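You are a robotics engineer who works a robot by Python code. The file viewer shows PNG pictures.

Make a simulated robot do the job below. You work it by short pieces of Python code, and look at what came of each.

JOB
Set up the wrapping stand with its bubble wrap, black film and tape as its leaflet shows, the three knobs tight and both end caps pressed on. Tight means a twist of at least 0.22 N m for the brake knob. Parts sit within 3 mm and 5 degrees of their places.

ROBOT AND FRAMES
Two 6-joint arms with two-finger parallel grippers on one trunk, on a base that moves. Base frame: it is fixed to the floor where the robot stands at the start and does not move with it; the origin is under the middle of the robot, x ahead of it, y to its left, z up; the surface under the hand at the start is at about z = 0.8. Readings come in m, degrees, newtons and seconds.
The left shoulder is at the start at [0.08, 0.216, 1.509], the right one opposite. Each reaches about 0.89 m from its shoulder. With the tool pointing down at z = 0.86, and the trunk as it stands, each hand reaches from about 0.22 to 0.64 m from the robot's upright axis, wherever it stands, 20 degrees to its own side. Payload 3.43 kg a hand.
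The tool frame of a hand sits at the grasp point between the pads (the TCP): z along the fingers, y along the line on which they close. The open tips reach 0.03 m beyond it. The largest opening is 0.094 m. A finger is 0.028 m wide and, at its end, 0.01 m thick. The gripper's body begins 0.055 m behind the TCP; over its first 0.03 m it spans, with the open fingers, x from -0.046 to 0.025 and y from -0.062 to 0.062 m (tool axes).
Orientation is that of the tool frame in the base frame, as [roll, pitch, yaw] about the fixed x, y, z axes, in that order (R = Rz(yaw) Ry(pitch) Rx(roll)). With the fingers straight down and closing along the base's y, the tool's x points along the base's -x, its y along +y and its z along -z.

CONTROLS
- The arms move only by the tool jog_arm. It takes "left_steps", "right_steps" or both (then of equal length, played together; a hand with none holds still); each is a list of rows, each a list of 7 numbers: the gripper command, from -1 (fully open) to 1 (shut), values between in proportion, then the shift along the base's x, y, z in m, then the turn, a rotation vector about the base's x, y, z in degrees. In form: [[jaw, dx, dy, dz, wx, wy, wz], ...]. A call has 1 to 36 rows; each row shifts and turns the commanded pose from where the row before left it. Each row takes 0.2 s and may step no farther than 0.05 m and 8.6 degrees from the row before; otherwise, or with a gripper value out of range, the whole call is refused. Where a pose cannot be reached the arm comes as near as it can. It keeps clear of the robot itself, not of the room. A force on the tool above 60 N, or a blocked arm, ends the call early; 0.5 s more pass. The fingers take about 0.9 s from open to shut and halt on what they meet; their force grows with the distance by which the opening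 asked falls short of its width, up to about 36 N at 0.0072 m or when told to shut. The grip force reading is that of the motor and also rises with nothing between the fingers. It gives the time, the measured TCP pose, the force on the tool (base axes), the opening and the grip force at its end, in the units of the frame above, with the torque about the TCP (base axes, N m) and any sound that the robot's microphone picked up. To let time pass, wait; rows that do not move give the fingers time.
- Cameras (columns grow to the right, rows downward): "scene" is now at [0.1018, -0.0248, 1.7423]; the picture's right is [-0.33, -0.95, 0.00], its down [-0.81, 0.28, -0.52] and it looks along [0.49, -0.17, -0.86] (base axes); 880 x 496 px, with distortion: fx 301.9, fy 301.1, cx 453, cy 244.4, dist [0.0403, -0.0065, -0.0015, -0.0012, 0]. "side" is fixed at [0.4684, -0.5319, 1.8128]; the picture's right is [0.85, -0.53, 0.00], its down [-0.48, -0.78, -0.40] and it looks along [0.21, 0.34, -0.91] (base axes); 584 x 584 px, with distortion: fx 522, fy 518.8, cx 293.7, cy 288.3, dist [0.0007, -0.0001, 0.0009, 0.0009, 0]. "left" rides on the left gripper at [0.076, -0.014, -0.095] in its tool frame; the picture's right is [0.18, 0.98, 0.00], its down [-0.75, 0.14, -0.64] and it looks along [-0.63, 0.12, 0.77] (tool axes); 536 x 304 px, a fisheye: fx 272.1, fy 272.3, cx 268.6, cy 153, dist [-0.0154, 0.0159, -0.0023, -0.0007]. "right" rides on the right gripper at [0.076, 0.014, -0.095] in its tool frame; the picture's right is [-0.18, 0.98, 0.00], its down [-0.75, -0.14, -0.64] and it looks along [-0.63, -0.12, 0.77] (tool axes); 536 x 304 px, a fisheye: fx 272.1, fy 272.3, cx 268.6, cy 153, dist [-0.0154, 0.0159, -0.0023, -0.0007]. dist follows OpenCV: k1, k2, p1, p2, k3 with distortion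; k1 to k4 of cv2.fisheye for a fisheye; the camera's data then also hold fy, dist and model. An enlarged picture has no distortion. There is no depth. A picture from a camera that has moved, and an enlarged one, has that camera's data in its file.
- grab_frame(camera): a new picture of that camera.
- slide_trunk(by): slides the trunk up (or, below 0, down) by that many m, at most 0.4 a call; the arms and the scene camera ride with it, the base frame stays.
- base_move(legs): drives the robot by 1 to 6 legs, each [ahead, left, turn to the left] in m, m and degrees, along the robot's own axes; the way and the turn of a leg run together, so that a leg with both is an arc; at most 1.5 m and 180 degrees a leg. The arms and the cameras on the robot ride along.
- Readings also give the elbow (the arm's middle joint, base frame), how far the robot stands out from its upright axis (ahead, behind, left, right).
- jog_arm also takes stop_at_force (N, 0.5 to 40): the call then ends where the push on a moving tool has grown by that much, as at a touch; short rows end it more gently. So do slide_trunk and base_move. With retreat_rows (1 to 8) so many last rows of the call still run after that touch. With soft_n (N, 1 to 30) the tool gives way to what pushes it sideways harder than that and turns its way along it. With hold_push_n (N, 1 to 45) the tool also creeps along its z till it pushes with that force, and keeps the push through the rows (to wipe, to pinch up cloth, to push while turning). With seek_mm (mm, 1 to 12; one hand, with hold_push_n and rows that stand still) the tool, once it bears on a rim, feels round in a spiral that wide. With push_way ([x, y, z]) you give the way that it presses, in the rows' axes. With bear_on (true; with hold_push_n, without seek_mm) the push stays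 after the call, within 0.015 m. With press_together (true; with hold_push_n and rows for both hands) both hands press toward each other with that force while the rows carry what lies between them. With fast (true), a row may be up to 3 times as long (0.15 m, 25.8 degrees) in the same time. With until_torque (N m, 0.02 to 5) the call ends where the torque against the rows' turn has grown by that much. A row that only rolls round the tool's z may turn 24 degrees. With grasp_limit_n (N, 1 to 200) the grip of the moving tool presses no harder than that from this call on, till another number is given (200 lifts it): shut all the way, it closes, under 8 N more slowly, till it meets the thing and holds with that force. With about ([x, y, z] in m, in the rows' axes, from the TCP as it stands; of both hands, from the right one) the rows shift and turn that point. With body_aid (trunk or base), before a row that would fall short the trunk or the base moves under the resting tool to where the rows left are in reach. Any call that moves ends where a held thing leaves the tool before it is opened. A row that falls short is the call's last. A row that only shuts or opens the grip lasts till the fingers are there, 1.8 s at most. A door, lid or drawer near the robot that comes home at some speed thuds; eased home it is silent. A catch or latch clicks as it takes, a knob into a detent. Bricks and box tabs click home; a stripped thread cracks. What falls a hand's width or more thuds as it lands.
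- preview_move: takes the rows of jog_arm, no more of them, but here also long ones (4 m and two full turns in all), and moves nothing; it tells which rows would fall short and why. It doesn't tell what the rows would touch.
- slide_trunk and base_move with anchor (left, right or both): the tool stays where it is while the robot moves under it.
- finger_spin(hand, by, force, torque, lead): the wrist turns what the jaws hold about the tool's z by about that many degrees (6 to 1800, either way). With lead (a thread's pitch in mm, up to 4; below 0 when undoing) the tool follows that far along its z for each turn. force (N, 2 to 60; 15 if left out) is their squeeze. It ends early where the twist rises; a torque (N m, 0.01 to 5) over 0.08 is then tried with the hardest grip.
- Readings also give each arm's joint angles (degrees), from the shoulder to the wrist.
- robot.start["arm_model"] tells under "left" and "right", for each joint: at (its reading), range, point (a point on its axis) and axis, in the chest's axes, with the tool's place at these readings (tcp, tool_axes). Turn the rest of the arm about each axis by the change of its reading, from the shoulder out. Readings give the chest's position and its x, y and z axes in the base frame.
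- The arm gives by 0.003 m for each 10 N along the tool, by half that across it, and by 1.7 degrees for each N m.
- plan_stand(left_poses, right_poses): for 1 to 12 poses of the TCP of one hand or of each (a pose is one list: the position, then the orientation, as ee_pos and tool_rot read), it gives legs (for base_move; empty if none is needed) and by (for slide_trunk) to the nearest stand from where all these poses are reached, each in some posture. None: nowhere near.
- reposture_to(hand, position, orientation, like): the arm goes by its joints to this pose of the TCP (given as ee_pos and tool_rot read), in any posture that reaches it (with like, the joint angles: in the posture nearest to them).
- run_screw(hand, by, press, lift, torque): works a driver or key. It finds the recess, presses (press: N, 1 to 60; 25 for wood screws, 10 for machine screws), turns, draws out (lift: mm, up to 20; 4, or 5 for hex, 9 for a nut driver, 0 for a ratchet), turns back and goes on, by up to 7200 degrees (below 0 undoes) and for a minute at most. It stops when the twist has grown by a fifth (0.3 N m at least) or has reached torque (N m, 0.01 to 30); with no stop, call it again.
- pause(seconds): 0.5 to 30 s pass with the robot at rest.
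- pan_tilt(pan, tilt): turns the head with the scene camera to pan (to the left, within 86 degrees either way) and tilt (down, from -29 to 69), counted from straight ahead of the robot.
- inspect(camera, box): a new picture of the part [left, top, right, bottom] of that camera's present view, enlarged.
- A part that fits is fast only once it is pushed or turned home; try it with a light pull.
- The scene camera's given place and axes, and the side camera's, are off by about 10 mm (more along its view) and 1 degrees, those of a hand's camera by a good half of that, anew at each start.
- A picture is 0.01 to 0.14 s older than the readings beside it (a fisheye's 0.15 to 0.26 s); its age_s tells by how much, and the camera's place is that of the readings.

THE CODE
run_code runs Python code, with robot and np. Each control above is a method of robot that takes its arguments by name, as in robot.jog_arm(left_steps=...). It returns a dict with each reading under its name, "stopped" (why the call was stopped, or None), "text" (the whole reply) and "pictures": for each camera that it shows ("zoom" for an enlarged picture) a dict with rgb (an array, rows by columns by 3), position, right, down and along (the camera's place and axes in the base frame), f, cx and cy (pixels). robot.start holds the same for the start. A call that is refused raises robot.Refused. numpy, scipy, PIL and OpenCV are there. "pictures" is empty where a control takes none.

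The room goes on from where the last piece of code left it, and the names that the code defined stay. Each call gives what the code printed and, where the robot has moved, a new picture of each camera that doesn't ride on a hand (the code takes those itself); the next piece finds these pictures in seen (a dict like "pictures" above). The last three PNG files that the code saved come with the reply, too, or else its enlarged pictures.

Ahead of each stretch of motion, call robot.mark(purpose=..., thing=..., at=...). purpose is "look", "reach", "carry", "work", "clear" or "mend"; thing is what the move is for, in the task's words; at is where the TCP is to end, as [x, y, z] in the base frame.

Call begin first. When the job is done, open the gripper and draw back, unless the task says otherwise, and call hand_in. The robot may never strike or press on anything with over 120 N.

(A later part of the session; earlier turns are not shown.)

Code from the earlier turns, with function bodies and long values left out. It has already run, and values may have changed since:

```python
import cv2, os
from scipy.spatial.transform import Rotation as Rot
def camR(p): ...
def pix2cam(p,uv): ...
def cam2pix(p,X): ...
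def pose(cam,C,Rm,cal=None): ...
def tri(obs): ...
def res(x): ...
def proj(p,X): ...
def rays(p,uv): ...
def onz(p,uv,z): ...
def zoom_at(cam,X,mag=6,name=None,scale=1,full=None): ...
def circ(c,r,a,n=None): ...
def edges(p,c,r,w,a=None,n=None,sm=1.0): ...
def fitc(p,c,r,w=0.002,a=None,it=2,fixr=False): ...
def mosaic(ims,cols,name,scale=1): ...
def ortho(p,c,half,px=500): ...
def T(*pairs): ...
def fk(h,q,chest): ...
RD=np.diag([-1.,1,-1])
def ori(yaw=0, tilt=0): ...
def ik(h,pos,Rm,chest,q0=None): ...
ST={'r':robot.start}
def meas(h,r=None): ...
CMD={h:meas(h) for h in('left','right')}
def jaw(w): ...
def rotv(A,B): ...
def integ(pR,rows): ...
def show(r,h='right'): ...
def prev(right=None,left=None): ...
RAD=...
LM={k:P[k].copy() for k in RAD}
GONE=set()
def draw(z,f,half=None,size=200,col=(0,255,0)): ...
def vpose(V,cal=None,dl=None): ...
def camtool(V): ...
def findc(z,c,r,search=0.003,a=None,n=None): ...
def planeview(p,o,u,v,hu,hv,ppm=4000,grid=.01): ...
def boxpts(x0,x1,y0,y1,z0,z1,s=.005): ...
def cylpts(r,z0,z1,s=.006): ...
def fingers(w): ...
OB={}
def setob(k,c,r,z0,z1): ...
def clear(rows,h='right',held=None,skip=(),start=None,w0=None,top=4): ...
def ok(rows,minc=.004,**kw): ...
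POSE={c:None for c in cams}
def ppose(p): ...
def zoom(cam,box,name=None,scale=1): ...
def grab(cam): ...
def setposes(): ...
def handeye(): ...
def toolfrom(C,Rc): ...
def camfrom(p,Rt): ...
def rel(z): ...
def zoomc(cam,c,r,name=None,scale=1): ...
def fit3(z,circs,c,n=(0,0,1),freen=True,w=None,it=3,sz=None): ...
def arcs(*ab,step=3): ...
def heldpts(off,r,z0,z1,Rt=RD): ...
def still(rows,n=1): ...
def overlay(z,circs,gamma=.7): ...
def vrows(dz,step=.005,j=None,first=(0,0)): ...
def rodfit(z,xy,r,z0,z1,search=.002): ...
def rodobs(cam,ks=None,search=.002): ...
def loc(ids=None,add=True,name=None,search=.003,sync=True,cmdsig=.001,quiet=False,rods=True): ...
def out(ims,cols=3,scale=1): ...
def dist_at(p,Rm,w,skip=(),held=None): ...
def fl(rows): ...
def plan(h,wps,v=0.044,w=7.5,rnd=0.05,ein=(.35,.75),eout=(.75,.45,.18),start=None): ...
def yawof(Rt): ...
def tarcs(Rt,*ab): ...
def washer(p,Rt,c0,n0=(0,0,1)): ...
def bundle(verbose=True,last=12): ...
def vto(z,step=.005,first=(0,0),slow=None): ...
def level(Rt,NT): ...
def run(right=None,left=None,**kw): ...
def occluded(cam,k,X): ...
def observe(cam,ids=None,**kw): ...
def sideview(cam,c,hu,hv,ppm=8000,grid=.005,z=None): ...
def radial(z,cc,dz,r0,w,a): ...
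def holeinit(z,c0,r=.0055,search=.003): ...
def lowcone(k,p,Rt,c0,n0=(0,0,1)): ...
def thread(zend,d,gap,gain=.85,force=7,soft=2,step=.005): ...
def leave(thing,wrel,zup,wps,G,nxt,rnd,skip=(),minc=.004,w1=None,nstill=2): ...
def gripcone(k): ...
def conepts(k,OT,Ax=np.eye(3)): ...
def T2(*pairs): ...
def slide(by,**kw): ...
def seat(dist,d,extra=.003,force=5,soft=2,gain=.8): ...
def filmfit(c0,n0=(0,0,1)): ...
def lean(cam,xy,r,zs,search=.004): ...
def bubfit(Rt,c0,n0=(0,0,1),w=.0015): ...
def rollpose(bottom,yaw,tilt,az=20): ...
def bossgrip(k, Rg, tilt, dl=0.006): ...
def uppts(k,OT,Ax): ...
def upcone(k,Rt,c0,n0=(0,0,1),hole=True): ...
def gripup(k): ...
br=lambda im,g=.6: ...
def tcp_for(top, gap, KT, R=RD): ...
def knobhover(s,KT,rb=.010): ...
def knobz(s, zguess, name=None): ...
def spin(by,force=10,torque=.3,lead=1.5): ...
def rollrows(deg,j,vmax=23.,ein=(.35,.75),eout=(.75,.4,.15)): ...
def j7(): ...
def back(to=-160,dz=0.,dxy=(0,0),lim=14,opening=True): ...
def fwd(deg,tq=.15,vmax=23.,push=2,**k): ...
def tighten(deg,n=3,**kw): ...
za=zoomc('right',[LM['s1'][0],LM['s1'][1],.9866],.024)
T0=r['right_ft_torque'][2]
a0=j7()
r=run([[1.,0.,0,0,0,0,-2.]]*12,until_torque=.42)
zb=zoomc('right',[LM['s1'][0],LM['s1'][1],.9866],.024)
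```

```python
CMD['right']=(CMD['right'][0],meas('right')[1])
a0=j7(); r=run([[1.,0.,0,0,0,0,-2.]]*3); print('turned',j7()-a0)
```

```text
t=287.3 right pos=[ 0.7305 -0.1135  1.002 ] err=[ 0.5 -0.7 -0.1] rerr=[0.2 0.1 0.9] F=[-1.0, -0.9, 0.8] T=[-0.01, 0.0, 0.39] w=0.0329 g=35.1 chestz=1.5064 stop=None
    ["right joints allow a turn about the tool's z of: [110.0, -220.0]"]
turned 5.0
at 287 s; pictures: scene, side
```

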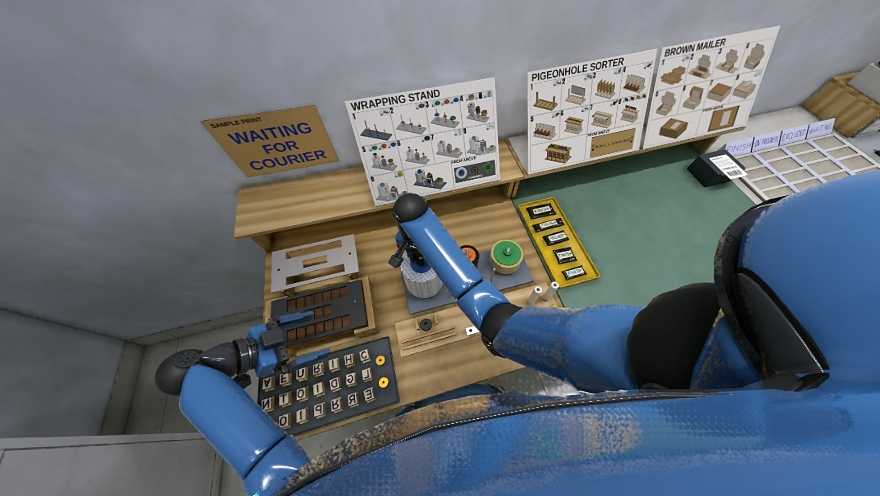

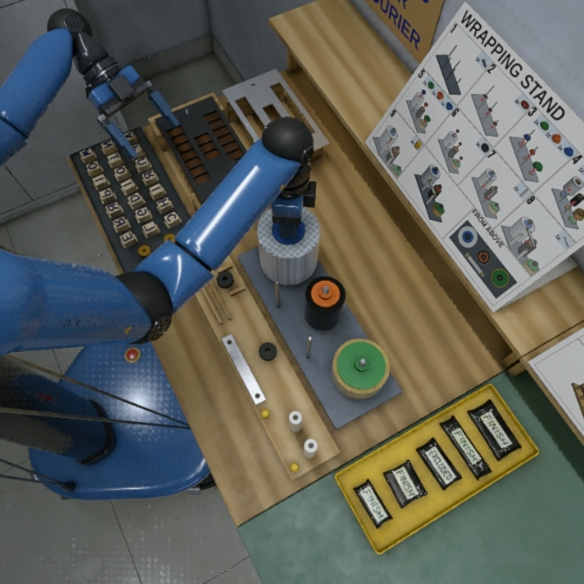

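```python
p,Rt=loc(sync=False,add=False,cmdsig=None); CMD['right']=(p.copy(),meas('right')[1])
setob('st1',LM['s1'],.018,.9746,.9869); setob('st1',LM['s1'],.01,.9696,.9746)
G=np.array([LM['k2'][0],LM['k2'][1]-.0003,.8478])
good=leave('knob',.048,1.035,[([.61,-.085,1.03],ori(-12),jaw(.046)),([G[0],G[1],.93],RD,None),([G[0],G[1],.875],RD,None,.035),(G,RD,None,.014)],G,'knob',rnd=[.018,.06,.04,0],skip=('rail4','rail3','rail1'),minc=.004)
if good:
    print(dist_at(G,RD,.046)); p,Rt=loc(sync=False,add=False)
    z=zoomc('right',LM['k2'],.04); grab('left'); zl=zoomc('left',[LM['k2'][0],LM['k2'][1]+.01,.82],.03)
    out([cv2.resize(br(z['rgb']),(600,600)),cv2.resize(br(zl['rgb'][::-1,::-1]),(600,600))],2)
```

```text
loc [ 0.7279 -0.1161  1.0046] sd [2.78 2.83 2.83] cmd-vis [ 2.1  3.3 -2.5] [-0.2  -0.14 -0.87] read-vis [ 2.6  2.6 -2.6]  | rods 
15 rows; clearance mm: [('st1', 2, 0), ('k2', 5, 12), ('s1', 15, 1), ('rail2', 31, 13)]
preview: every row is in reach
NOT MOVED
at 287 s; pictures: scene, side
```

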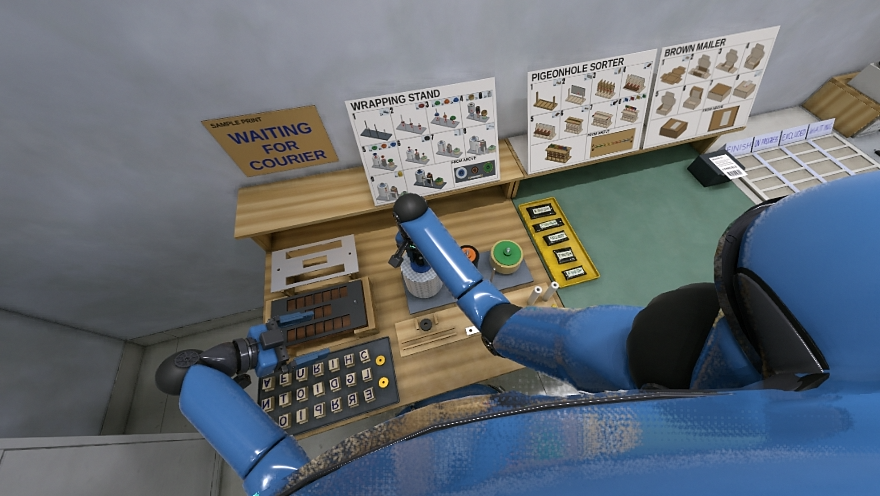

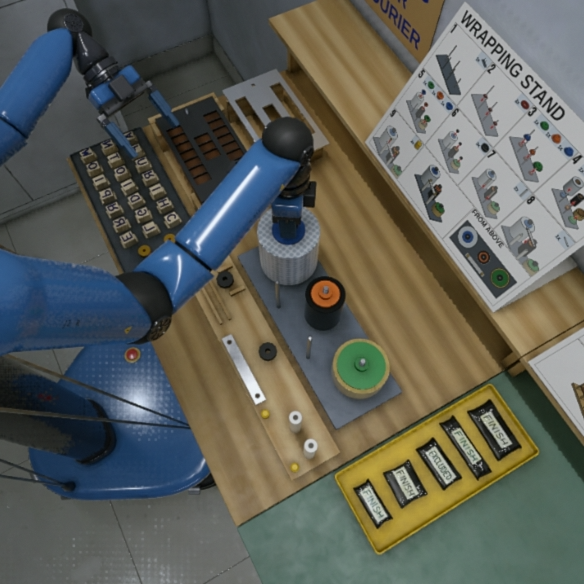

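```python
def onspindle(s):
    pm,Rm=meas('right'); p0=np.array([LM[s][0],LM[s][1],pm[2]]); POSE['right']=camfrom(p0,Rm); grab('right')
    z=zoomc('right',LM[s],.012); f=findc(z,LM[s],.004,.002); C,_=ppose(z); X=C+(f['c']-C)*(.00396/f['r'])
    Xz=C+(f['c']-C)*((LM[s][2]-C[2])/(f['c'][2]-C[2]))
    print('tip by size',((X-LM[s])*1000).round(1),'by height',((Xz-LM[s])*1000).round(1),f['inl'])
    return p0-(Xz-LM[s]),Rm
p,Rt=onspindle('s1'); print(p); CMD['right']=(p.copy(),Rt)
good=leave('knob',.048,1.035,[([.61,-.085,1.03],ori(-12),jaw(.046)),([G[0],G[1],.93],RD,None),([G[0],G[1],.875],RD,None,.035),(G+[0,0,.001],RD,None,.014)],G,'knob',rnd=[.018,.06,.04,0],skip=('rail4','rail3','rail1'),minc=.004)
if good:
    print(dist_at(G,RD,.046)); p,Rt=loc(sync=False,add=False)
    z=zoomc('right',LM['k2'],.04); grab('left'); zl=zoomc('left',[LM['k2'][0],LM['k2'][1]+.01,.82],.03)
    out([cv2.resize(br(z['rgb']),(600,600)),cv2.resize(br(zl['rgb'][::-1,::-1]),(600,600))],2)
```

```text
Traceback (most recent call last):
  File "code112", line 4, in onspindle
    z=zoomc('right',LM[s],.012); f=findc(z,LM[s],.004,.002); C,_=ppose(z); X=C+(f['c']-C)*(.00396/f['r'])
  File "code19", line 27, in zoomc
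    return zoom(cam,[max(0,m[0]-h),max(0,m[1]-h),min(W,m[0]+h),min(H,m[1]+h)],name,scale)
  File "code16", line 6, in zoom
    z=_zoom(cam,box,name,scale); z['pose']=POSE[cam]; return z
  File "code6", line 27, in zoom
    r=robot.inspect(camera=cam, box=[int(round(b)) for b in box])
Refused: 476 is not a number from 0 to 304
at 287 s; pictures: none, as the robot has not moved
```

```python
import types
T0=np.array([.076,.014,-.095]); print(handeye())
# check that no other global used by the helpers was overwritten lately
import dis
recent={'a','b','c_','z1','z2','z3','z4','z5','z6','G','br','z','zl','f','c','KT','OLD','NEW','ims','sh','X','C','SH','o','cc','KN','H','rows','d','zl0','zl1','z0','ax','spin','rollrows','j7','back','fwd','tighten','za','zb','a0','good','k','n','fn','s_','l','knobz','knobhover','tcp_for','Image','types','re','linecache'}
def gl(co):
    s={i.argval for i in dis.get_instructions(co) if i.opname=='LOAD_GLOBAL'}
    for q in co.co_consts:
        if isinstance(q,types.CodeType): s|=gl(q)
    return s
USED={}
for n_,fn_ in list(globals().items()):
    if isinstance(fn_,types.FunctionType) and fn_.__code__.co_filename.startswith('code'):
        for g_ in gl(fn_.__code__): USED.setdefault(g_,[]).append(n_)
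print({g_:USED[g_] for g_ in recent if g_ in USED})
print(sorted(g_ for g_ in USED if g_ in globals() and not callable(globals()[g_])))
p,Rt=loc(sync=False,add=False,cmdsig=None); print(onspindle('s1')[0])
```

```text
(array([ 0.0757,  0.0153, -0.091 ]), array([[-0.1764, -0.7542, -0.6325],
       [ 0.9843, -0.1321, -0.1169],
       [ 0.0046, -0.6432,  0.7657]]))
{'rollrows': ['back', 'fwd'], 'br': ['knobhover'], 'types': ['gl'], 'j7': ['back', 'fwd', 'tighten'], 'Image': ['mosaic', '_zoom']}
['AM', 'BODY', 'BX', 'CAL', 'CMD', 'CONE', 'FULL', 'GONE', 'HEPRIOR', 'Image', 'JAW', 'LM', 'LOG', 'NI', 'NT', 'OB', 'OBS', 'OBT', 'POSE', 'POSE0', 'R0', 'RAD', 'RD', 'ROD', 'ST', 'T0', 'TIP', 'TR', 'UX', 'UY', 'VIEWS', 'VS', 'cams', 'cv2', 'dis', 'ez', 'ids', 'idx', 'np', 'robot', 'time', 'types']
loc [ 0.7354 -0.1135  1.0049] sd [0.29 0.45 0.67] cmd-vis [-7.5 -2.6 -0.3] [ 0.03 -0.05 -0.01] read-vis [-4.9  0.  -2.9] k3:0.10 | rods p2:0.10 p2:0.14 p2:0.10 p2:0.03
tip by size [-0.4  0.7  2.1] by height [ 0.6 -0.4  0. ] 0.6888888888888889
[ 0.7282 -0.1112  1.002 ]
at 287 s; pictures: 1413_zoom.png, 1414_zoom.png, 1416_zoom.png
```

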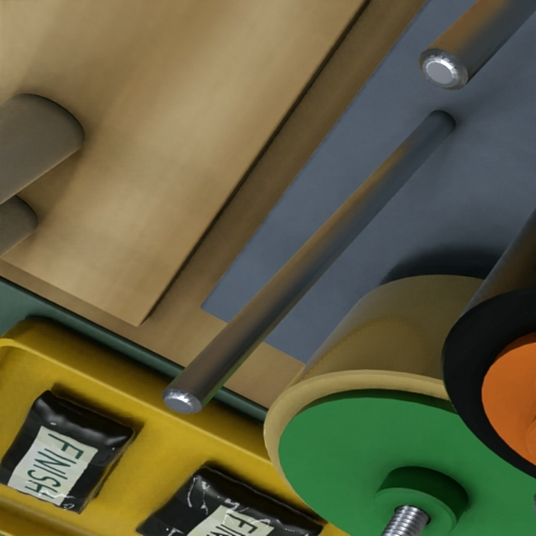

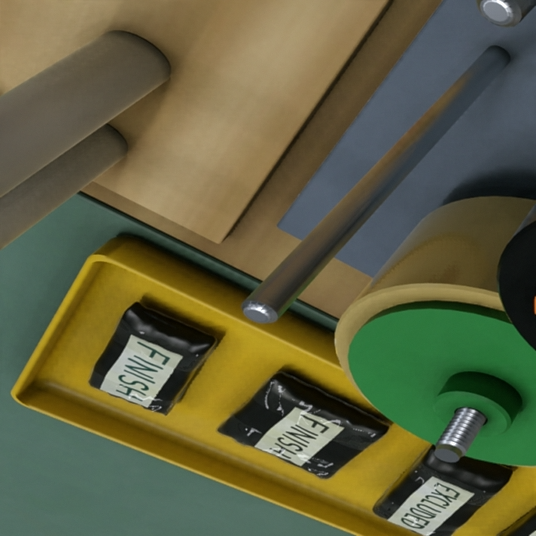

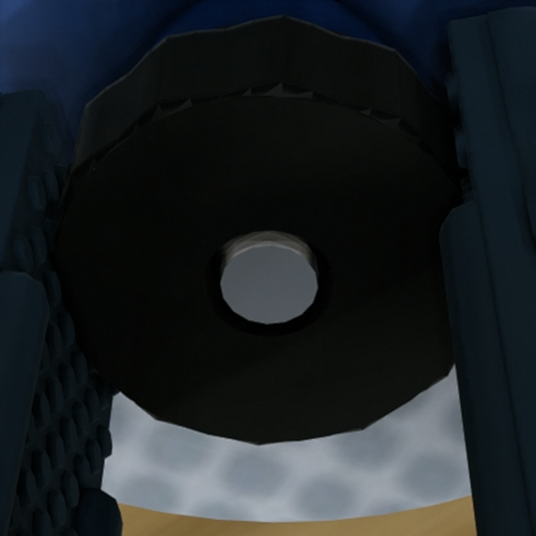

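```python
def sidecheck(keys,search=.003,cam='side'):
    grab(cam); o={}
    for k in keys:
        z=zoomc(cam,LM[k],.02); f=findc(z,LM[k],RAD[k],search)
        if f is None: print(k,None); continue
        C,_=ppose(z); X=C+(f['c']-C)*((LM[k][2]-C[2])/(f['c'][2]-C[2])); o[k]=X
        print(k,X,((X-LM[k])*1000).round(1),round(f['r']*1000,2),round(f['inl'],2))
    return o
NEW=sidecheck(('k2','k3','s2','s3','p1','p2'),.005)
```

```text
k2 [ 0.5929 -0.075   0.8236] [0.  0.2 0. ] 5.3 0.96
k3 [ 0.5878 -0.2579  0.8236] [-0.  0.  0.] 5.32 0.99
s2 [ 0.7204 -0.2513  0.962 ] [-0.   0.1  0. ] 3.96 0.97
s3 [ 0.7122 -0.3891  0.9101] [ 0.  0. -0.] 3.96 1.0
p1 [ 0.657  -0.1856  0.9384] [-0.1 -0.1  0. ] 2.57 0.79
p2 [ 0.6497 -0.3094  0.9384] [-0.  -0.2  0. ] 2.49 0.99
at 287 s; pictures: 1421_zoom.png, 1422_zoom.png, 1423_zoom.png
```

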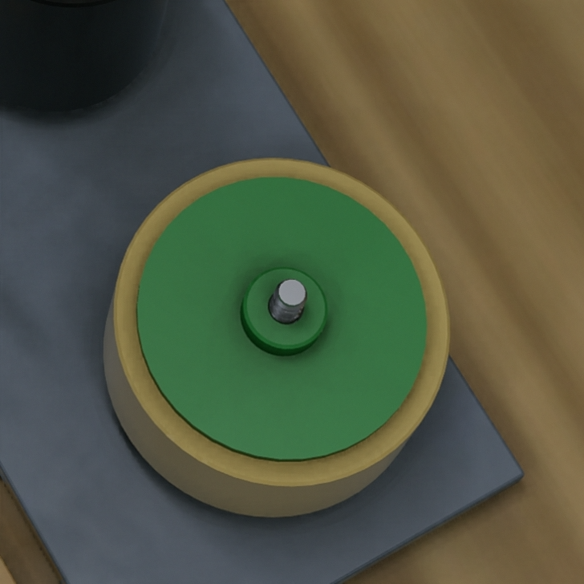

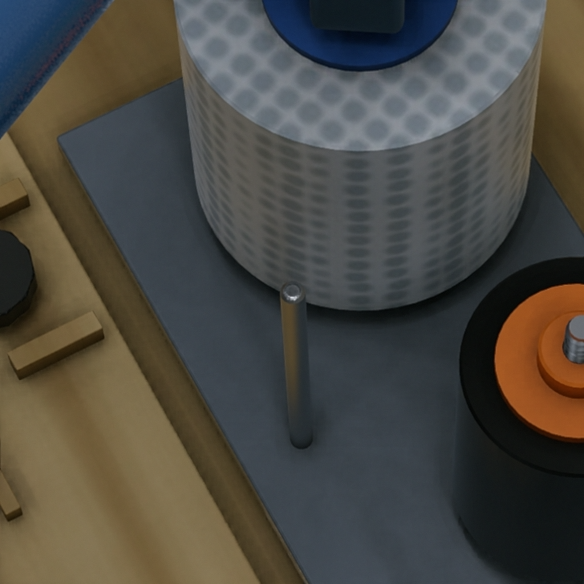

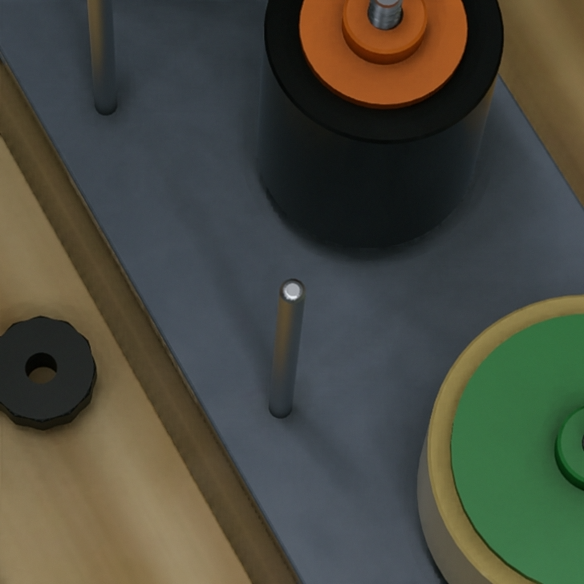

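```python
p,Rt=onspindle('s1'); CMD['right']=(p.copy()+[.0004,-.0003,0],Rot.from_rotvec([0,0,np.radians(-.9)]).as_matrix()@Rt)
G=np.array([LM['k2'][0],LM['k2'][1]-.0003,.8478])
good=leave('knob',.048,1.035,[([.61,-.085,1.03],ori(-12),jaw(.046)),([G[0],G[1],.93],RD,None),([G[0],G[1],.875],RD,None,.035),(G+[0,0,.0008],RD,None,.014)],G,'knob',rnd=[.018,.06,.04,0],skip=('rail4','rail3','rail1'),minc=.004)
if good:
    print(dist_at(G,RD,.046)); p,Rt=loc(sync=False,add=False,cmdsig=None)
    z=zoomc('right',LM['k2'],.04); grab('left'); zl=zoomc('left',[LM['k2'][0],LM['k2'][1]+.01,.82],.03)
    out([cv2.resize(br(z['rgb']),(600,600)),cv2.resize(br(zl['rgb'][::-1,::-1]),(600,600))],2)
```

```text
tip by size [-0.4  0.7  2. ] by height [ 0.6 -0.4  0. ] 0.6888888888888889
15 rows; clearance mm: [('k2', 5, 12), ('st1', 6, 0), ('s1', 18, 1), ('rail2', 31, 13)]
preview: every row is in reach
t=288.0 right pos=[ 0.7307 -0.1135  1.0016] err=[ 2.1258 -2.0125 -0.4   ] rerr=[-0.2  0.1  0.2] F=[-0.6, 0.4, 0.8] T=[-0.05, 0.04, -0.02] w=0.0482 g=0.0 chestz=1.5064 stop=None
    ["right joints allow a turn about the tool's z of: [110.0, -220.0]"]
t=291.1 right pos=[ 0.5933 -0.075   0.847 ] err=[ 0.435   0.4918 -1.6   ] rerr=[-0.2 -0.1  0.3] F=[0.2, 1.0, 0.9] T=[0.02, 0.01, 0.0] w=0.0455 g=0.1 chestz=1.5064 stop=None
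    ["right joints allow a turn about the tool's z of: [140.0, -200.0]"]
[('rail3', np.float64(0.8)), ('rail4', np.float64(0.8)), ('k2', np.float64(4.8))]
loc [ 0.5931 -0.0756  0.8468] sd [0.12 0.09 0.16] cmd-vis [-0.2  0.1  1.8] [ 0.18  0.05 -0.19] read-vis [0.2 0.6 0.2] k2:0.03 k3:0.02 h1:0.04 | rods p2:0.01 p2:0.07 p2:0.06
at 291 s; pictures: scene, side, o77.png
```

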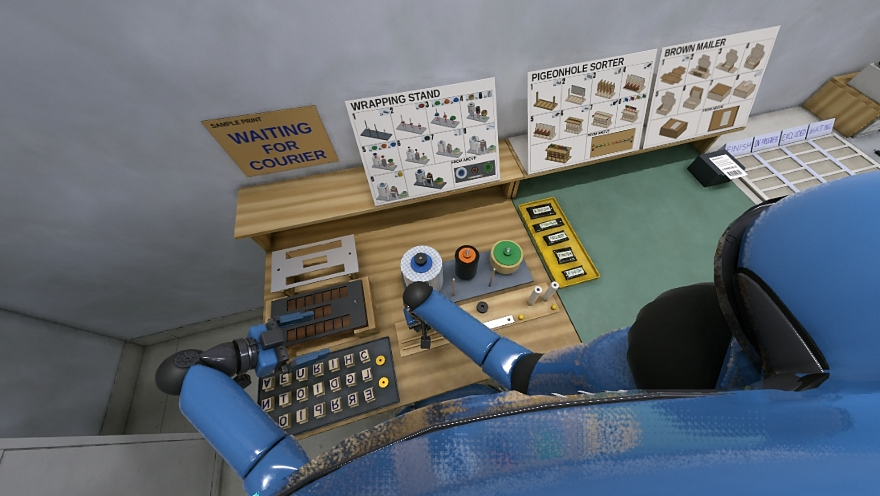

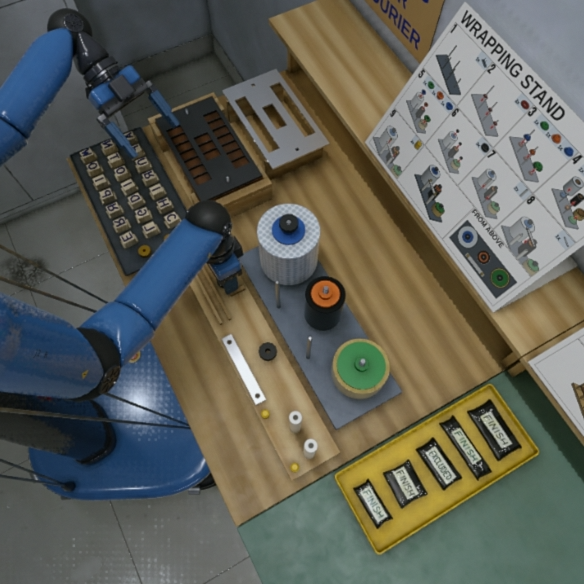

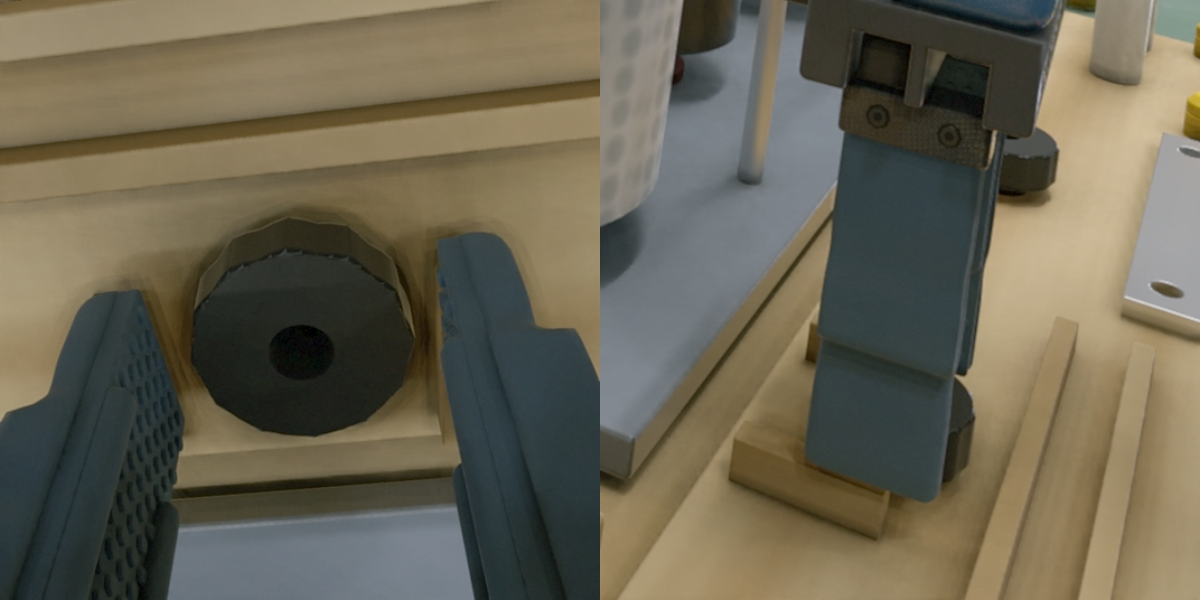

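```python
def gripknob(k,dx=(0,0,0)):
    r=run([[1.,float(dx[0]),float(dx[1]),float(dx[2]),0,0,0],[1.,0.,0,0,0,0,0],[1.,0,0,0,0,0,0]])
    GONE.add(k); OB.pop(k,None)
    p,Rt=loc(sync=False,add=False,cmdsig=None)
    z=zoomc('right',LM[k],.024); c=holeinit(z,LM[k],.0053,.002); KT=(c-p)@Rt; print('hole',c,'in tool',KT*1000)
    return p,Rt,KT
p,Rt,KT=gripknob('k2',(0,0,.0004))
NEW=sidecheck(('k3','h2','r1'))
KN=np.vstack([cylpts(.018,KT[2],KT[2]+.012),cylpts(.01,KT[2]+.012,KT[2]+.017)])
CMD['right']=(p.copy(),Rt)
H=tcp_for(LM['s2'],.008,KT)+[-.0007,0,0]; print(H)
rows=still(plan('right',[([p[0],p[1],.90],RD,None,.03),([.61,-.15,1.03],RD),([H[0],H[1],1.031],RD),(H,RD,None,.012)],rnd=[.03,.05,.018]),2)
if abs(ST['r']['right_grip_width']-.0335)<.002 and ok(rows,held=KN,skip=('rail4','rail3','rail1')):
    robot.mark(purpose='carry',thing='knob',at=[float(x) for x in tcp_for(LM['s2'],-.011,KT)])
    run(rows); p,Rt=loc(sync=False,add=False)
    d,ims=knobhover('s2',KT); z=zoomc('right',p+Rt@KT,.04)
    out([ims[0],cv2.resize(br(z['rgb']),(600,600))],2)
```

```text
t=292.5 right pos=[ 0.5935 -0.075   0.8475] err=[ 0.635   0.4918 -1.5   ] rerr=[-0.2 -0.1  0.3] F=[0.2, 0.1, 0.9] T=[-0.01, 0.01, 0.02] w=0.0336 g=36.0 chestz=1.5064 stop=None
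    ["right joints allow a turn about the tool's z of: [140.0, -200.0]"]
loc [ 0.5928 -0.0754  0.8476] sd [0.15 0.22 0.26] cmd-vis [ 0.  -0.1  1.4] [ 0.16  0.05 -0.21] read-vis [ 0.7  0.4 -0.1] k3:0.04 h1:0.03 | rods p1:0.05 p2:-0.04 p2:0.03 p2:0.03
hole [ 0.5928 -0.0751  0.8236] in tool [ 0.0289  0.3344 24.0276]
k3 [ 0.5878 -0.2579  0.8236] [-0.  0.  0.] 5.33 0.98
h2 [ 0.526  -0.3219  0.8123] [-0.   0.1  0. ] 5.02 0.98
r1 [ 0.5559 -0.4102  0.9166] [ 0.1 -0.   0. ] 4.56 1.0
[ 0.7198 -0.2517  1.011 ]
15 rows; clearance mm: [('s2', 9, 12), ('st2', 25, 12), ('rail2', 29, 0), ('st1', 29, 2)]
preview: every row is in reach
t=295.6 right pos=[ 0.7202 -0.2529  1.0121] err=[ 0.4416 -1.2329  1.09  ] rerr=[ 0.1 -0.  -0. ] F=[0.3, -0.4, -0.6] T=[-0.01, 0.0, 0.01] w=0.0336 g=36.4 chestz=1.5057 stop=None
    ["right joints allow a turn about the tool's z of: [170.0, -170.0]"]
loc [ 0.72   -0.252   1.0116] sd [0.1  0.17 0.09] cmd-vis [-0.3  0.3 -0.6] [-0.14 -0.08  0.08] read-vis [ 0.2 -0.9  0.5] s1:0.03 s3:0.03 | rods 
KT now [ 0.03  0.31 24.03] r 5.36 0.8666666666666667 bottom-top [-0.47 -0.26  8.58]
boss mid -0.52 dw -0.72 q 0
pilot mid -0.06 dw 0.68 q 0
thread mid -0.04 dw -0.48 q 15.0
u [0.9577 0.2877 0.    ] predicted along u -0.53
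at 296 s; pictures: scene, side, o78.png
```

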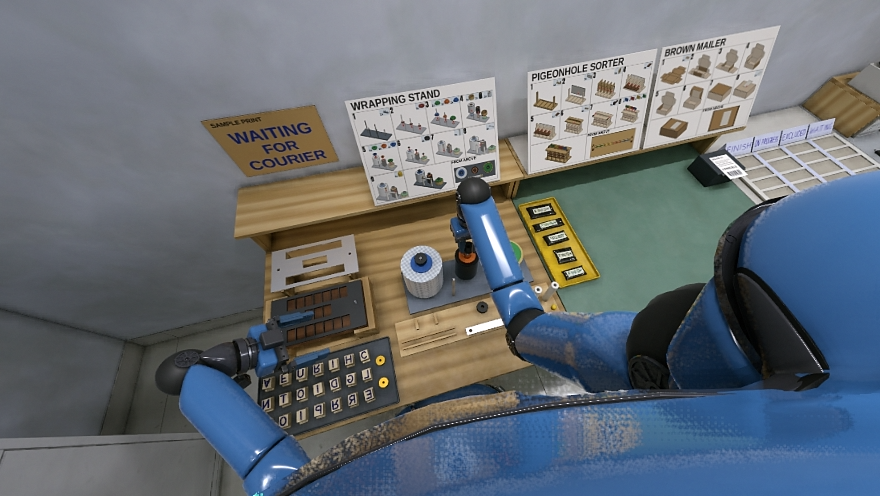

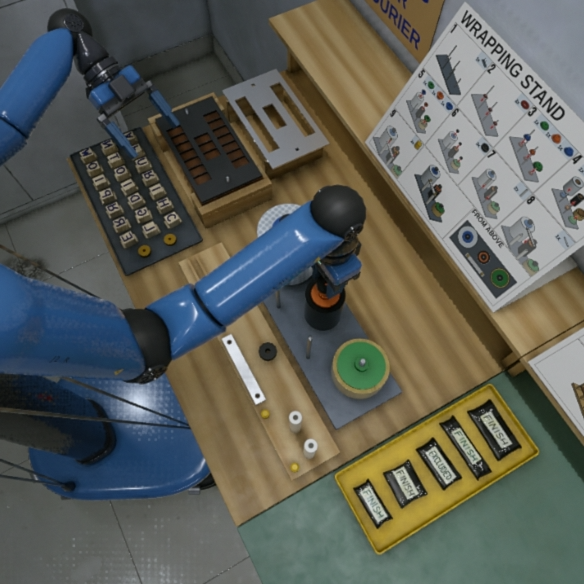

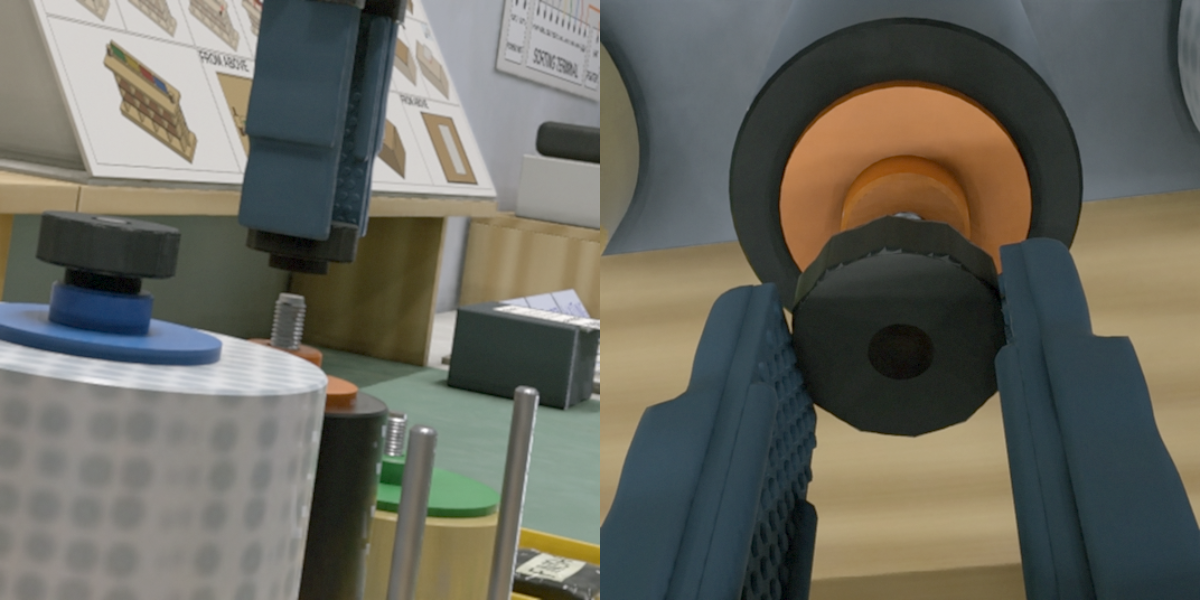

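```python
def setknob(s,d,KT,gain=.8):
    p,Rt=ST['vis']; CMD['right']=(p.copy(),CMD['right'][1]); gap=-d[2]
    rows=vrows(-(gap-.002),.005,first=np.array(d[:2])*gain)+vrows(-.011,.0028)+vrows(-.0055,.0014)
    r=run(rows,stop_at_force=4,soft_n=2)
    p,Rt=loc(sync=False,add=False,cmdsig=None); b=p+Rt@(KT+[0,0,.017]); print('bottom-top',((b-LM[s])*1000).round(2))
    return p,Rt,(b-LM[s])[2]
p,Rt,depth=setknob('s2',d,KT)
TOT=0
if depth<-.010:
    robot.mark(purpose='work',thing='knob',at=[float(p[0]),float(p[1]),float(p[2]-.012)])
    a0=j7(); r=fwd(163-j7(),push=4); TOT+=j7()-a0
zl1=knobz('s2',0); out([cv2.resize(br(zl1['rgb'][::-1,::-1]),(700,700))])
```

```text
t=297.9 right pos=[ 0.7204 -0.2509  0.9936] err=[-0.0233  0.888   5.0909] rerr=[ 0.1 -0.  -0. ] F=[-0.6, -0.9, 1.0] T=[0.01, 0.0, 0.01] w=0.0336 g=36.2 chestz=1.5057 stop=stopped in row 10 (right hand): the force on the tool changed by as much as was asked; the commanded pose now lies on the row's line, as far along as the tool got
    ["right joints allow a turn about the tool's z of: [170.0, -170.0]", "stopped in row 10 (right hand): the force on the tool changed by as much as was asked; the commanded pose now lies on the row's line, as far along as the tool got"]
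loc [ 0.7205 -0.2517  0.9922] sd [0.09 0.19 0.09] cmd-vis [-0.6  1.5  1.4] [-0.03 -0.01  0.13] read-vis [-0.1  0.8  1.4] s1:0.01 s3:0.01 | rods 
bottom-top [ -0.01   0.04 -10.85]
preview: every row is in reach
t=300.5 right pos=[ 0.7211 -0.2516  0.9915] err=[ 1.2 -1.4 -2.1] rerr=[ 0.1  0.1 -0.2] F=[-0.5, -0.7, 3.1] T=[0.02, 0.01, 0.01] w=0.0336 g=35.6 chestz=1.5073 stop=None
    ["right joints allow a turn about the tool's z of: [10.0, -330.0]"]
turned 162.7 j7 163.2
at 300 s; pictures: scene, side, o79.png
```

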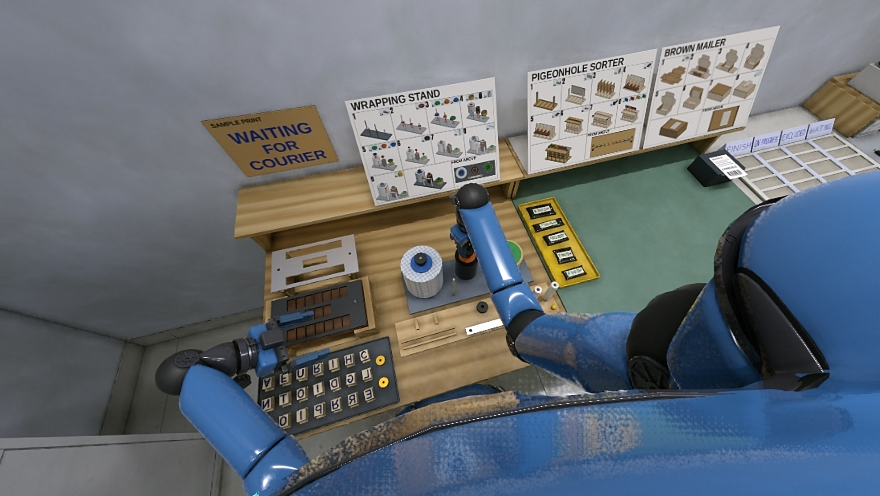

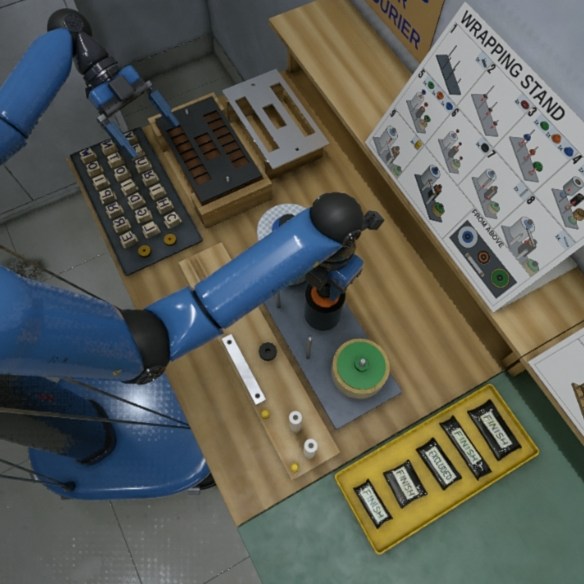

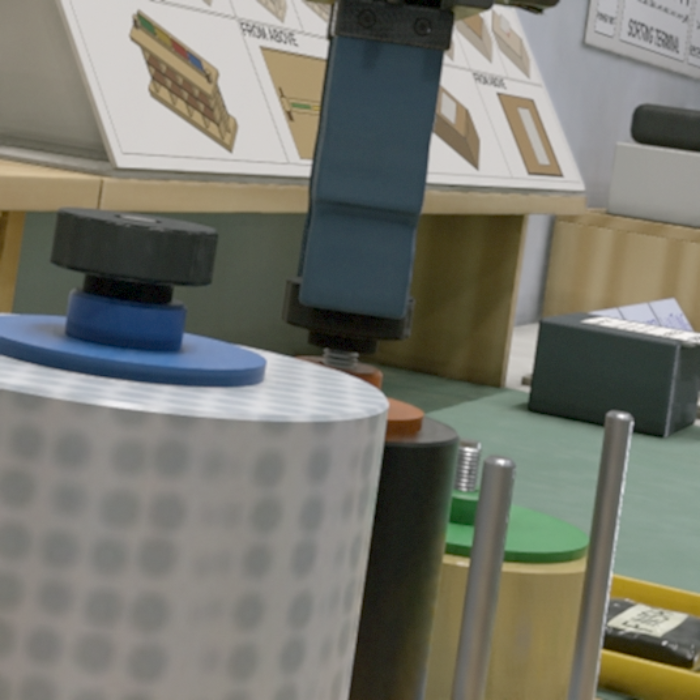

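```python
for i in range(4):
    r=back(-150,dz=-.004 if i==0 else 0.,lim=200)
    if r['stopped']: break
    a0=j7(); r=fwd(300,tq=.2); TOT+=j7()-a0
    if r['stopped']: break
print('TOT',TOT)
zl1=knobz('s2',0); out([cv2.resize(br(zl1['rgb'][::-1,::-1]),(700,700))])
```

```text
preview: every row is in reach
t=306.7 right pos=[ 0.7207 -0.2507  0.9869] err=[ 0.1  0.2 -0.6] rerr=[-0.2  0.4  0.1] F=[-1.4, 2.3, 0.3] T=[0.03, 0.03, -0.05] w=0.033 g=35.8 chestz=1.507 stop=None
    ["right joints allow a turn about the tool's z of: [320.0, -20.0]"]
preview: every row is in reach
t=310.9 right pos=[ 0.7213 -0.2516  0.9861] err=[ 0.7 -0.7 -1.4] rerr=[-0.2 -0.2  0.1] F=[1.3, -0.3, 1.4] T=[-0.02, 0.01, 0.01] w=0.033 g=35.8 chestz=1.5067 stop=None
    ["right joints allow a turn about the tool's z of: [20.0, -320.0]"]
turned 300.1 j7 150.1
preview: every row is in reach
t=316.1 right pos=[ 0.7206 -0.2521  0.9848] err=[-0.2 -1.2 -1.3] rerr=[ 0.1 -0.   0.2] F=[1.2, 3.8, -0.1] T=[-0.14, 0.06, -0.03] w=0.033 g=35.3 chestz=1.5069 stop=None
    ["right joints allow a turn about the tool's z of: [320.0, -20.0]"]
preview: every row is in reach
t=320.2 right pos=[ 0.7211 -0.2521  0.9841] err=[ 0.3 -1.2 -2. ] rerr=[-0.  -0.  -0.1] F=[1.1, -0.8, 0.2] T=[0.04, 0.1, 0.02] w=0.033 g=35.6 chestz=1.5059 stop=None
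    ["right joints allow a turn about the tool's z of: [20.0, -320.0]"]
turned 300.3 j7 149.9
preview: every row is in reach
t=325.6 right pos=[ 0.7199 -0.2524  0.9827] err=[-0.7 -1.  -1.4] rerr=[ 0.3 -0.1  0.2] F=[3.0, 1.4, 0.9] T=[0.02, -0.01, -0.05] w=0.033 g=36.2 chestz=1.5059 stop=None
    ["right joints allow a turn about the tool's z of: [320.0, -20.0]"]
preview: every row is in reach
t=329.7 right pos=[ 0.7205 -0.2502  0.9825] err=[-0.1  1.2 -1.6] rerr=[-0.1  0.1 -0.2] F=[2.2, -1.8, 3.7] T=[0.04, 0.1, 0.06] w=0.033 g=35.9 chestz=1.5072 stop=None
    ["right joints allow a turn about the tool's z of: [20.0, -320.0]"]
turned 300.5 j7 150.2
preview: every row is in reach
t=335.1 right pos=[ 0.72   -0.2512  0.9792] err=[-0.  -1.7 -3.3] rerr=[ 0.3 -0.1  0.4] F=[0.0, 2.8, -0.2] T=[-0.03, -0.01, 0.01] w=0.033 g=35.9 chestz=1.5079 stop=None
    ["right joints allow a turn about the tool's z of: [320.0, -20.0]"]
preview: every row is in reach
t=339.3 right pos=[ 0.7189 -0.2528  0.9791] err=[-1.1 -3.3 -3.4] rerr=[-0.1 -0.1  0.1] F=[3.1, -1.1, 0.7] T=[0.02, 0.05, 0.01] w=0.033 g=35.7 chestz=1.5073 stop=None
    ["right joints allow a turn about the tool's z of: [20.0, -320.0]"]
turned 300.5 j7 150.0
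TOT 1364.1
at 339 s; pictures: scene, side, o80.png
```

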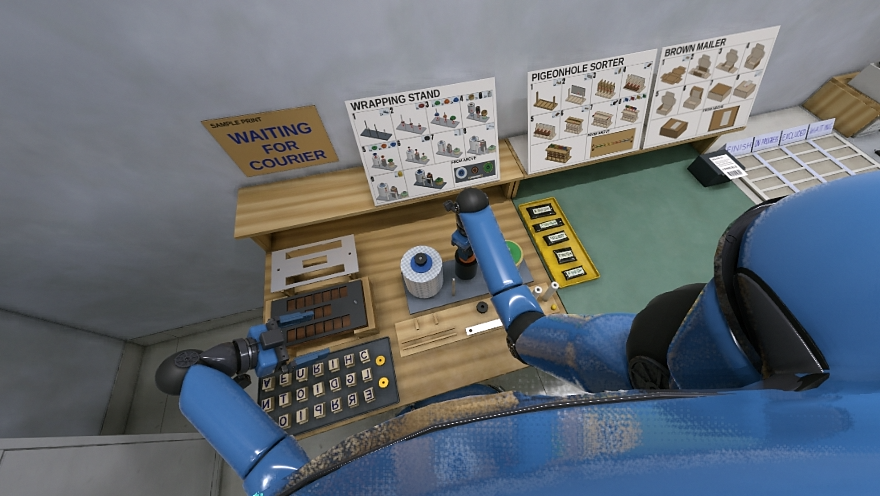

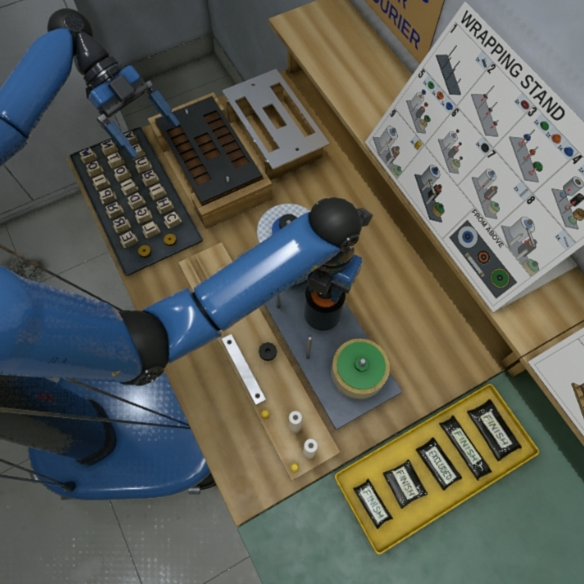

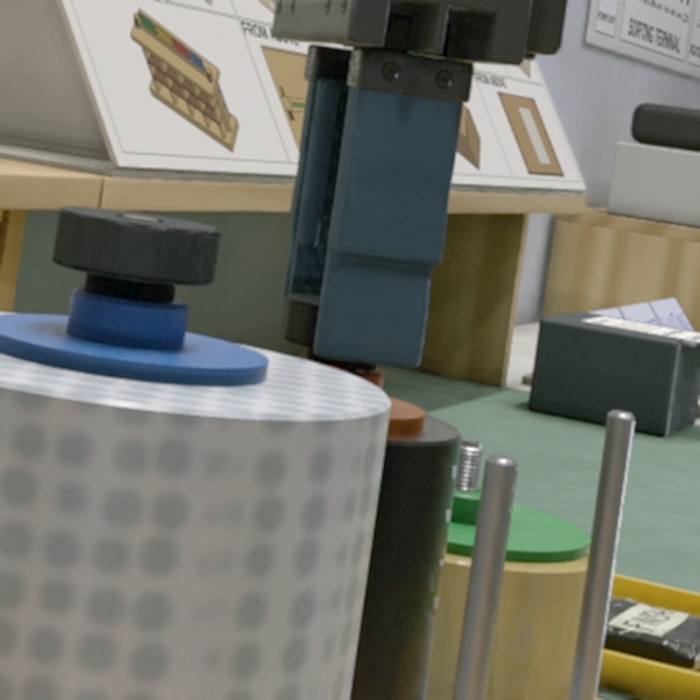

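```python
def lastrows(deg):
    pr=[8,17,22,22,20,16,12,9,7,5,4,3]; pr=np.array(pr,float); pr*=deg/pr.sum(); assert pr.max()<24
    return [[1.,0.,0,0,0,0,float(-a)] for a in pr]
r=back(-160,dz=.001,dxy=(.0009,.0003),lim=200)
a0=j7(); r=run(lastrows(135),until_torque=.55); TOT+=j7()-a0; print('TOT',TOT)
```

```text
preview: every row is in reach
t=345.2 right pos=[ 0.7219 -0.2518  0.9801] err=[2.6 0.  0. ] rerr=[ 0.3 -0.   0.3] F=[-1.1, 0.0, 3.1] T=[0.02, 0.06, 0.01] w=0.0336 g=36.2 chestz=1.5068 stop=None
    ["right joints allow a turn about the tool's z of: [330.0, -10.0]"]
t=349.1 right pos=[ 0.7222 -0.2519  0.9796] err=[ 2.9 -0.1 -0.5] rerr=[-0.1 -0.4  1. ] F=[1.9, -1.5, 4.4] T=[0.0, 0.03, 0.34] w=0.0336 g=36.0 chestz=1.5067 stop=None
    ["right joints allow a turn about the tool's z of: [190.0, -140.0]"]
TOT 1498.5
at 349 s; pictures: scene, side
```

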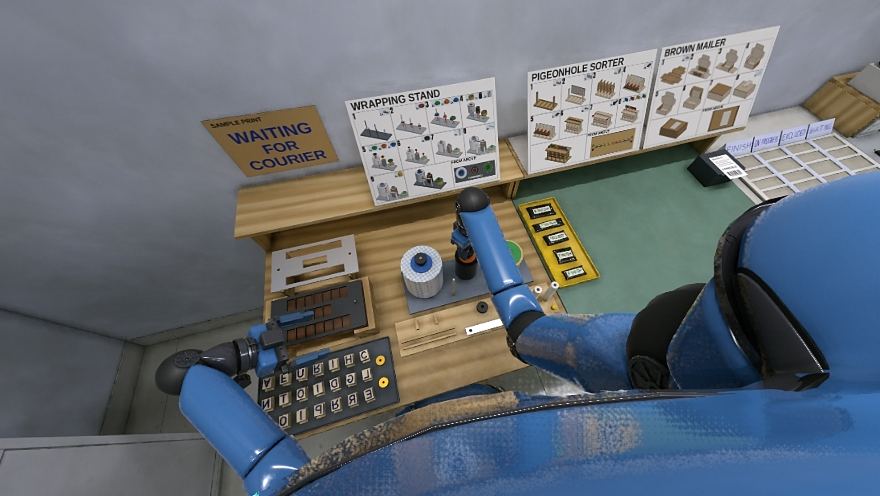

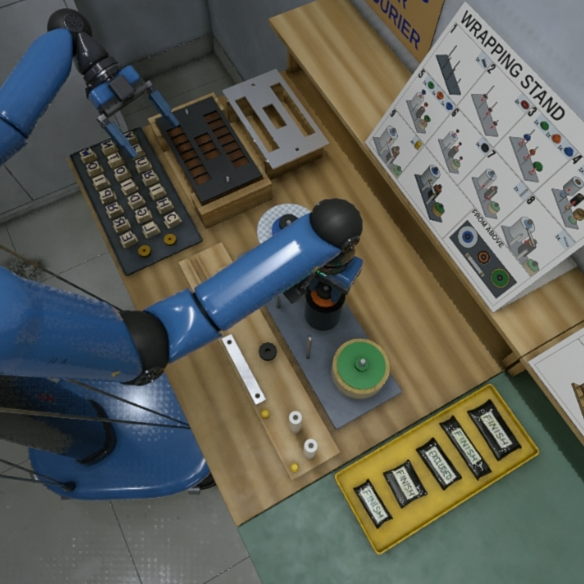

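```python
NEW=sidecheck(('k3','s3','p2'))
p,Rt=onspindle('s2'); print(p); CMD['right']=(p.copy(),CMD['right'][1])
setob('st2',LM['s2'],.018,.9496,.962); setob('st2',LM['s2'],.01,.9446,.9496)
G=np.array([LM['k3'][0],LM['k3'][1]-.0003,.8425])
good=leave('knob',.048,1.012,[([.61,-.256,1.005],ori(8),jaw(.048)),([G[0],G[1],.93],RD,None),([G[0],G[1],.872],RD,None,.035),(G,RD,None,.014)],G,'knob',rnd=[.018,.05,.04,0],minc=.004)
if good:
    print(dist_at(G,RD,.048)); p,Rt=loc(sync=False,add=False,cmdsig=None)
    z=zoomc('right',LM['k3'],.04); grab('left'); zl=zoomc('left',[LM['k3'][0],LM['k3'][1]+.01,.82],.03)
    out([cv2.resize(br(z['rgb']),(600,600)),cv2.resize(br(zl['rgb'][::-1,::-1]),(600,600))],2)
```

```text
k3 [ 0.5878 -0.2579  0.8236] [0. 0. 0.] 5.34 1.0
s3 [ 0.7122 -0.3891  0.9101] [0. 0. 0.] 3.96 1.0
p2 [ 0.6497 -0.3093  0.9384] [-0.  -0.1  0. ] 2.5 0.93
tip by size [-2.1 -0.2  3.5] by height [0.3 0.4 0. ] 0.7
[ 0.7201 -0.2518  0.9796]
14 rows; clearance mm: [('k3', 6, 10), ('st2', 6, 0), ('s2', 18, 1), ('p2', 22, 7)]
preview: every row is in reach
t=350.3 right pos=[ 0.7216 -0.2515  0.9795] err=[ 1.4621  0.2824 -0.1   ] rerr=[-0.  -0.4  0.5] F=[-0.9, 0.5, 0.0] T=[0.0, -0.03, -0.01] w=0.0478 g=0.1 chestz=1.5067 stop=None
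    ["right joints allow a turn about the tool's z of: [190.0, -140.0]"]
t=353.2 right pos=[ 0.5887 -0.2587  0.8417] err=[ 0.8703 -0.4489 -0.8   ] rerr=[-0.5 -0.   0.1] F=[0.9, 0.0, 0.3] T=[-0.02, -0.02, 0.04] w=0.0478 g=0.0 chestz=1.5067 stop=None
    ["right joints allow a turn about the tool's z of: [170.0, -170.0]"]
[('k3', np.float64(5.8)), ('p2', np.float64(22.3)), ('plate', np.float64(28.8))]
loc [ 0.5878 -0.2578  0.8399] sd [0.1  0.09 0.17] cmd-vis [ 0.  -0.4  2.6] [ 0.48 -0.02 -0.04] read-vis [ 0.9 -0.9  1.8] k3:0.03 h2:0.03 | rods
at 353 s; pictures: scene, side, o81.png
```

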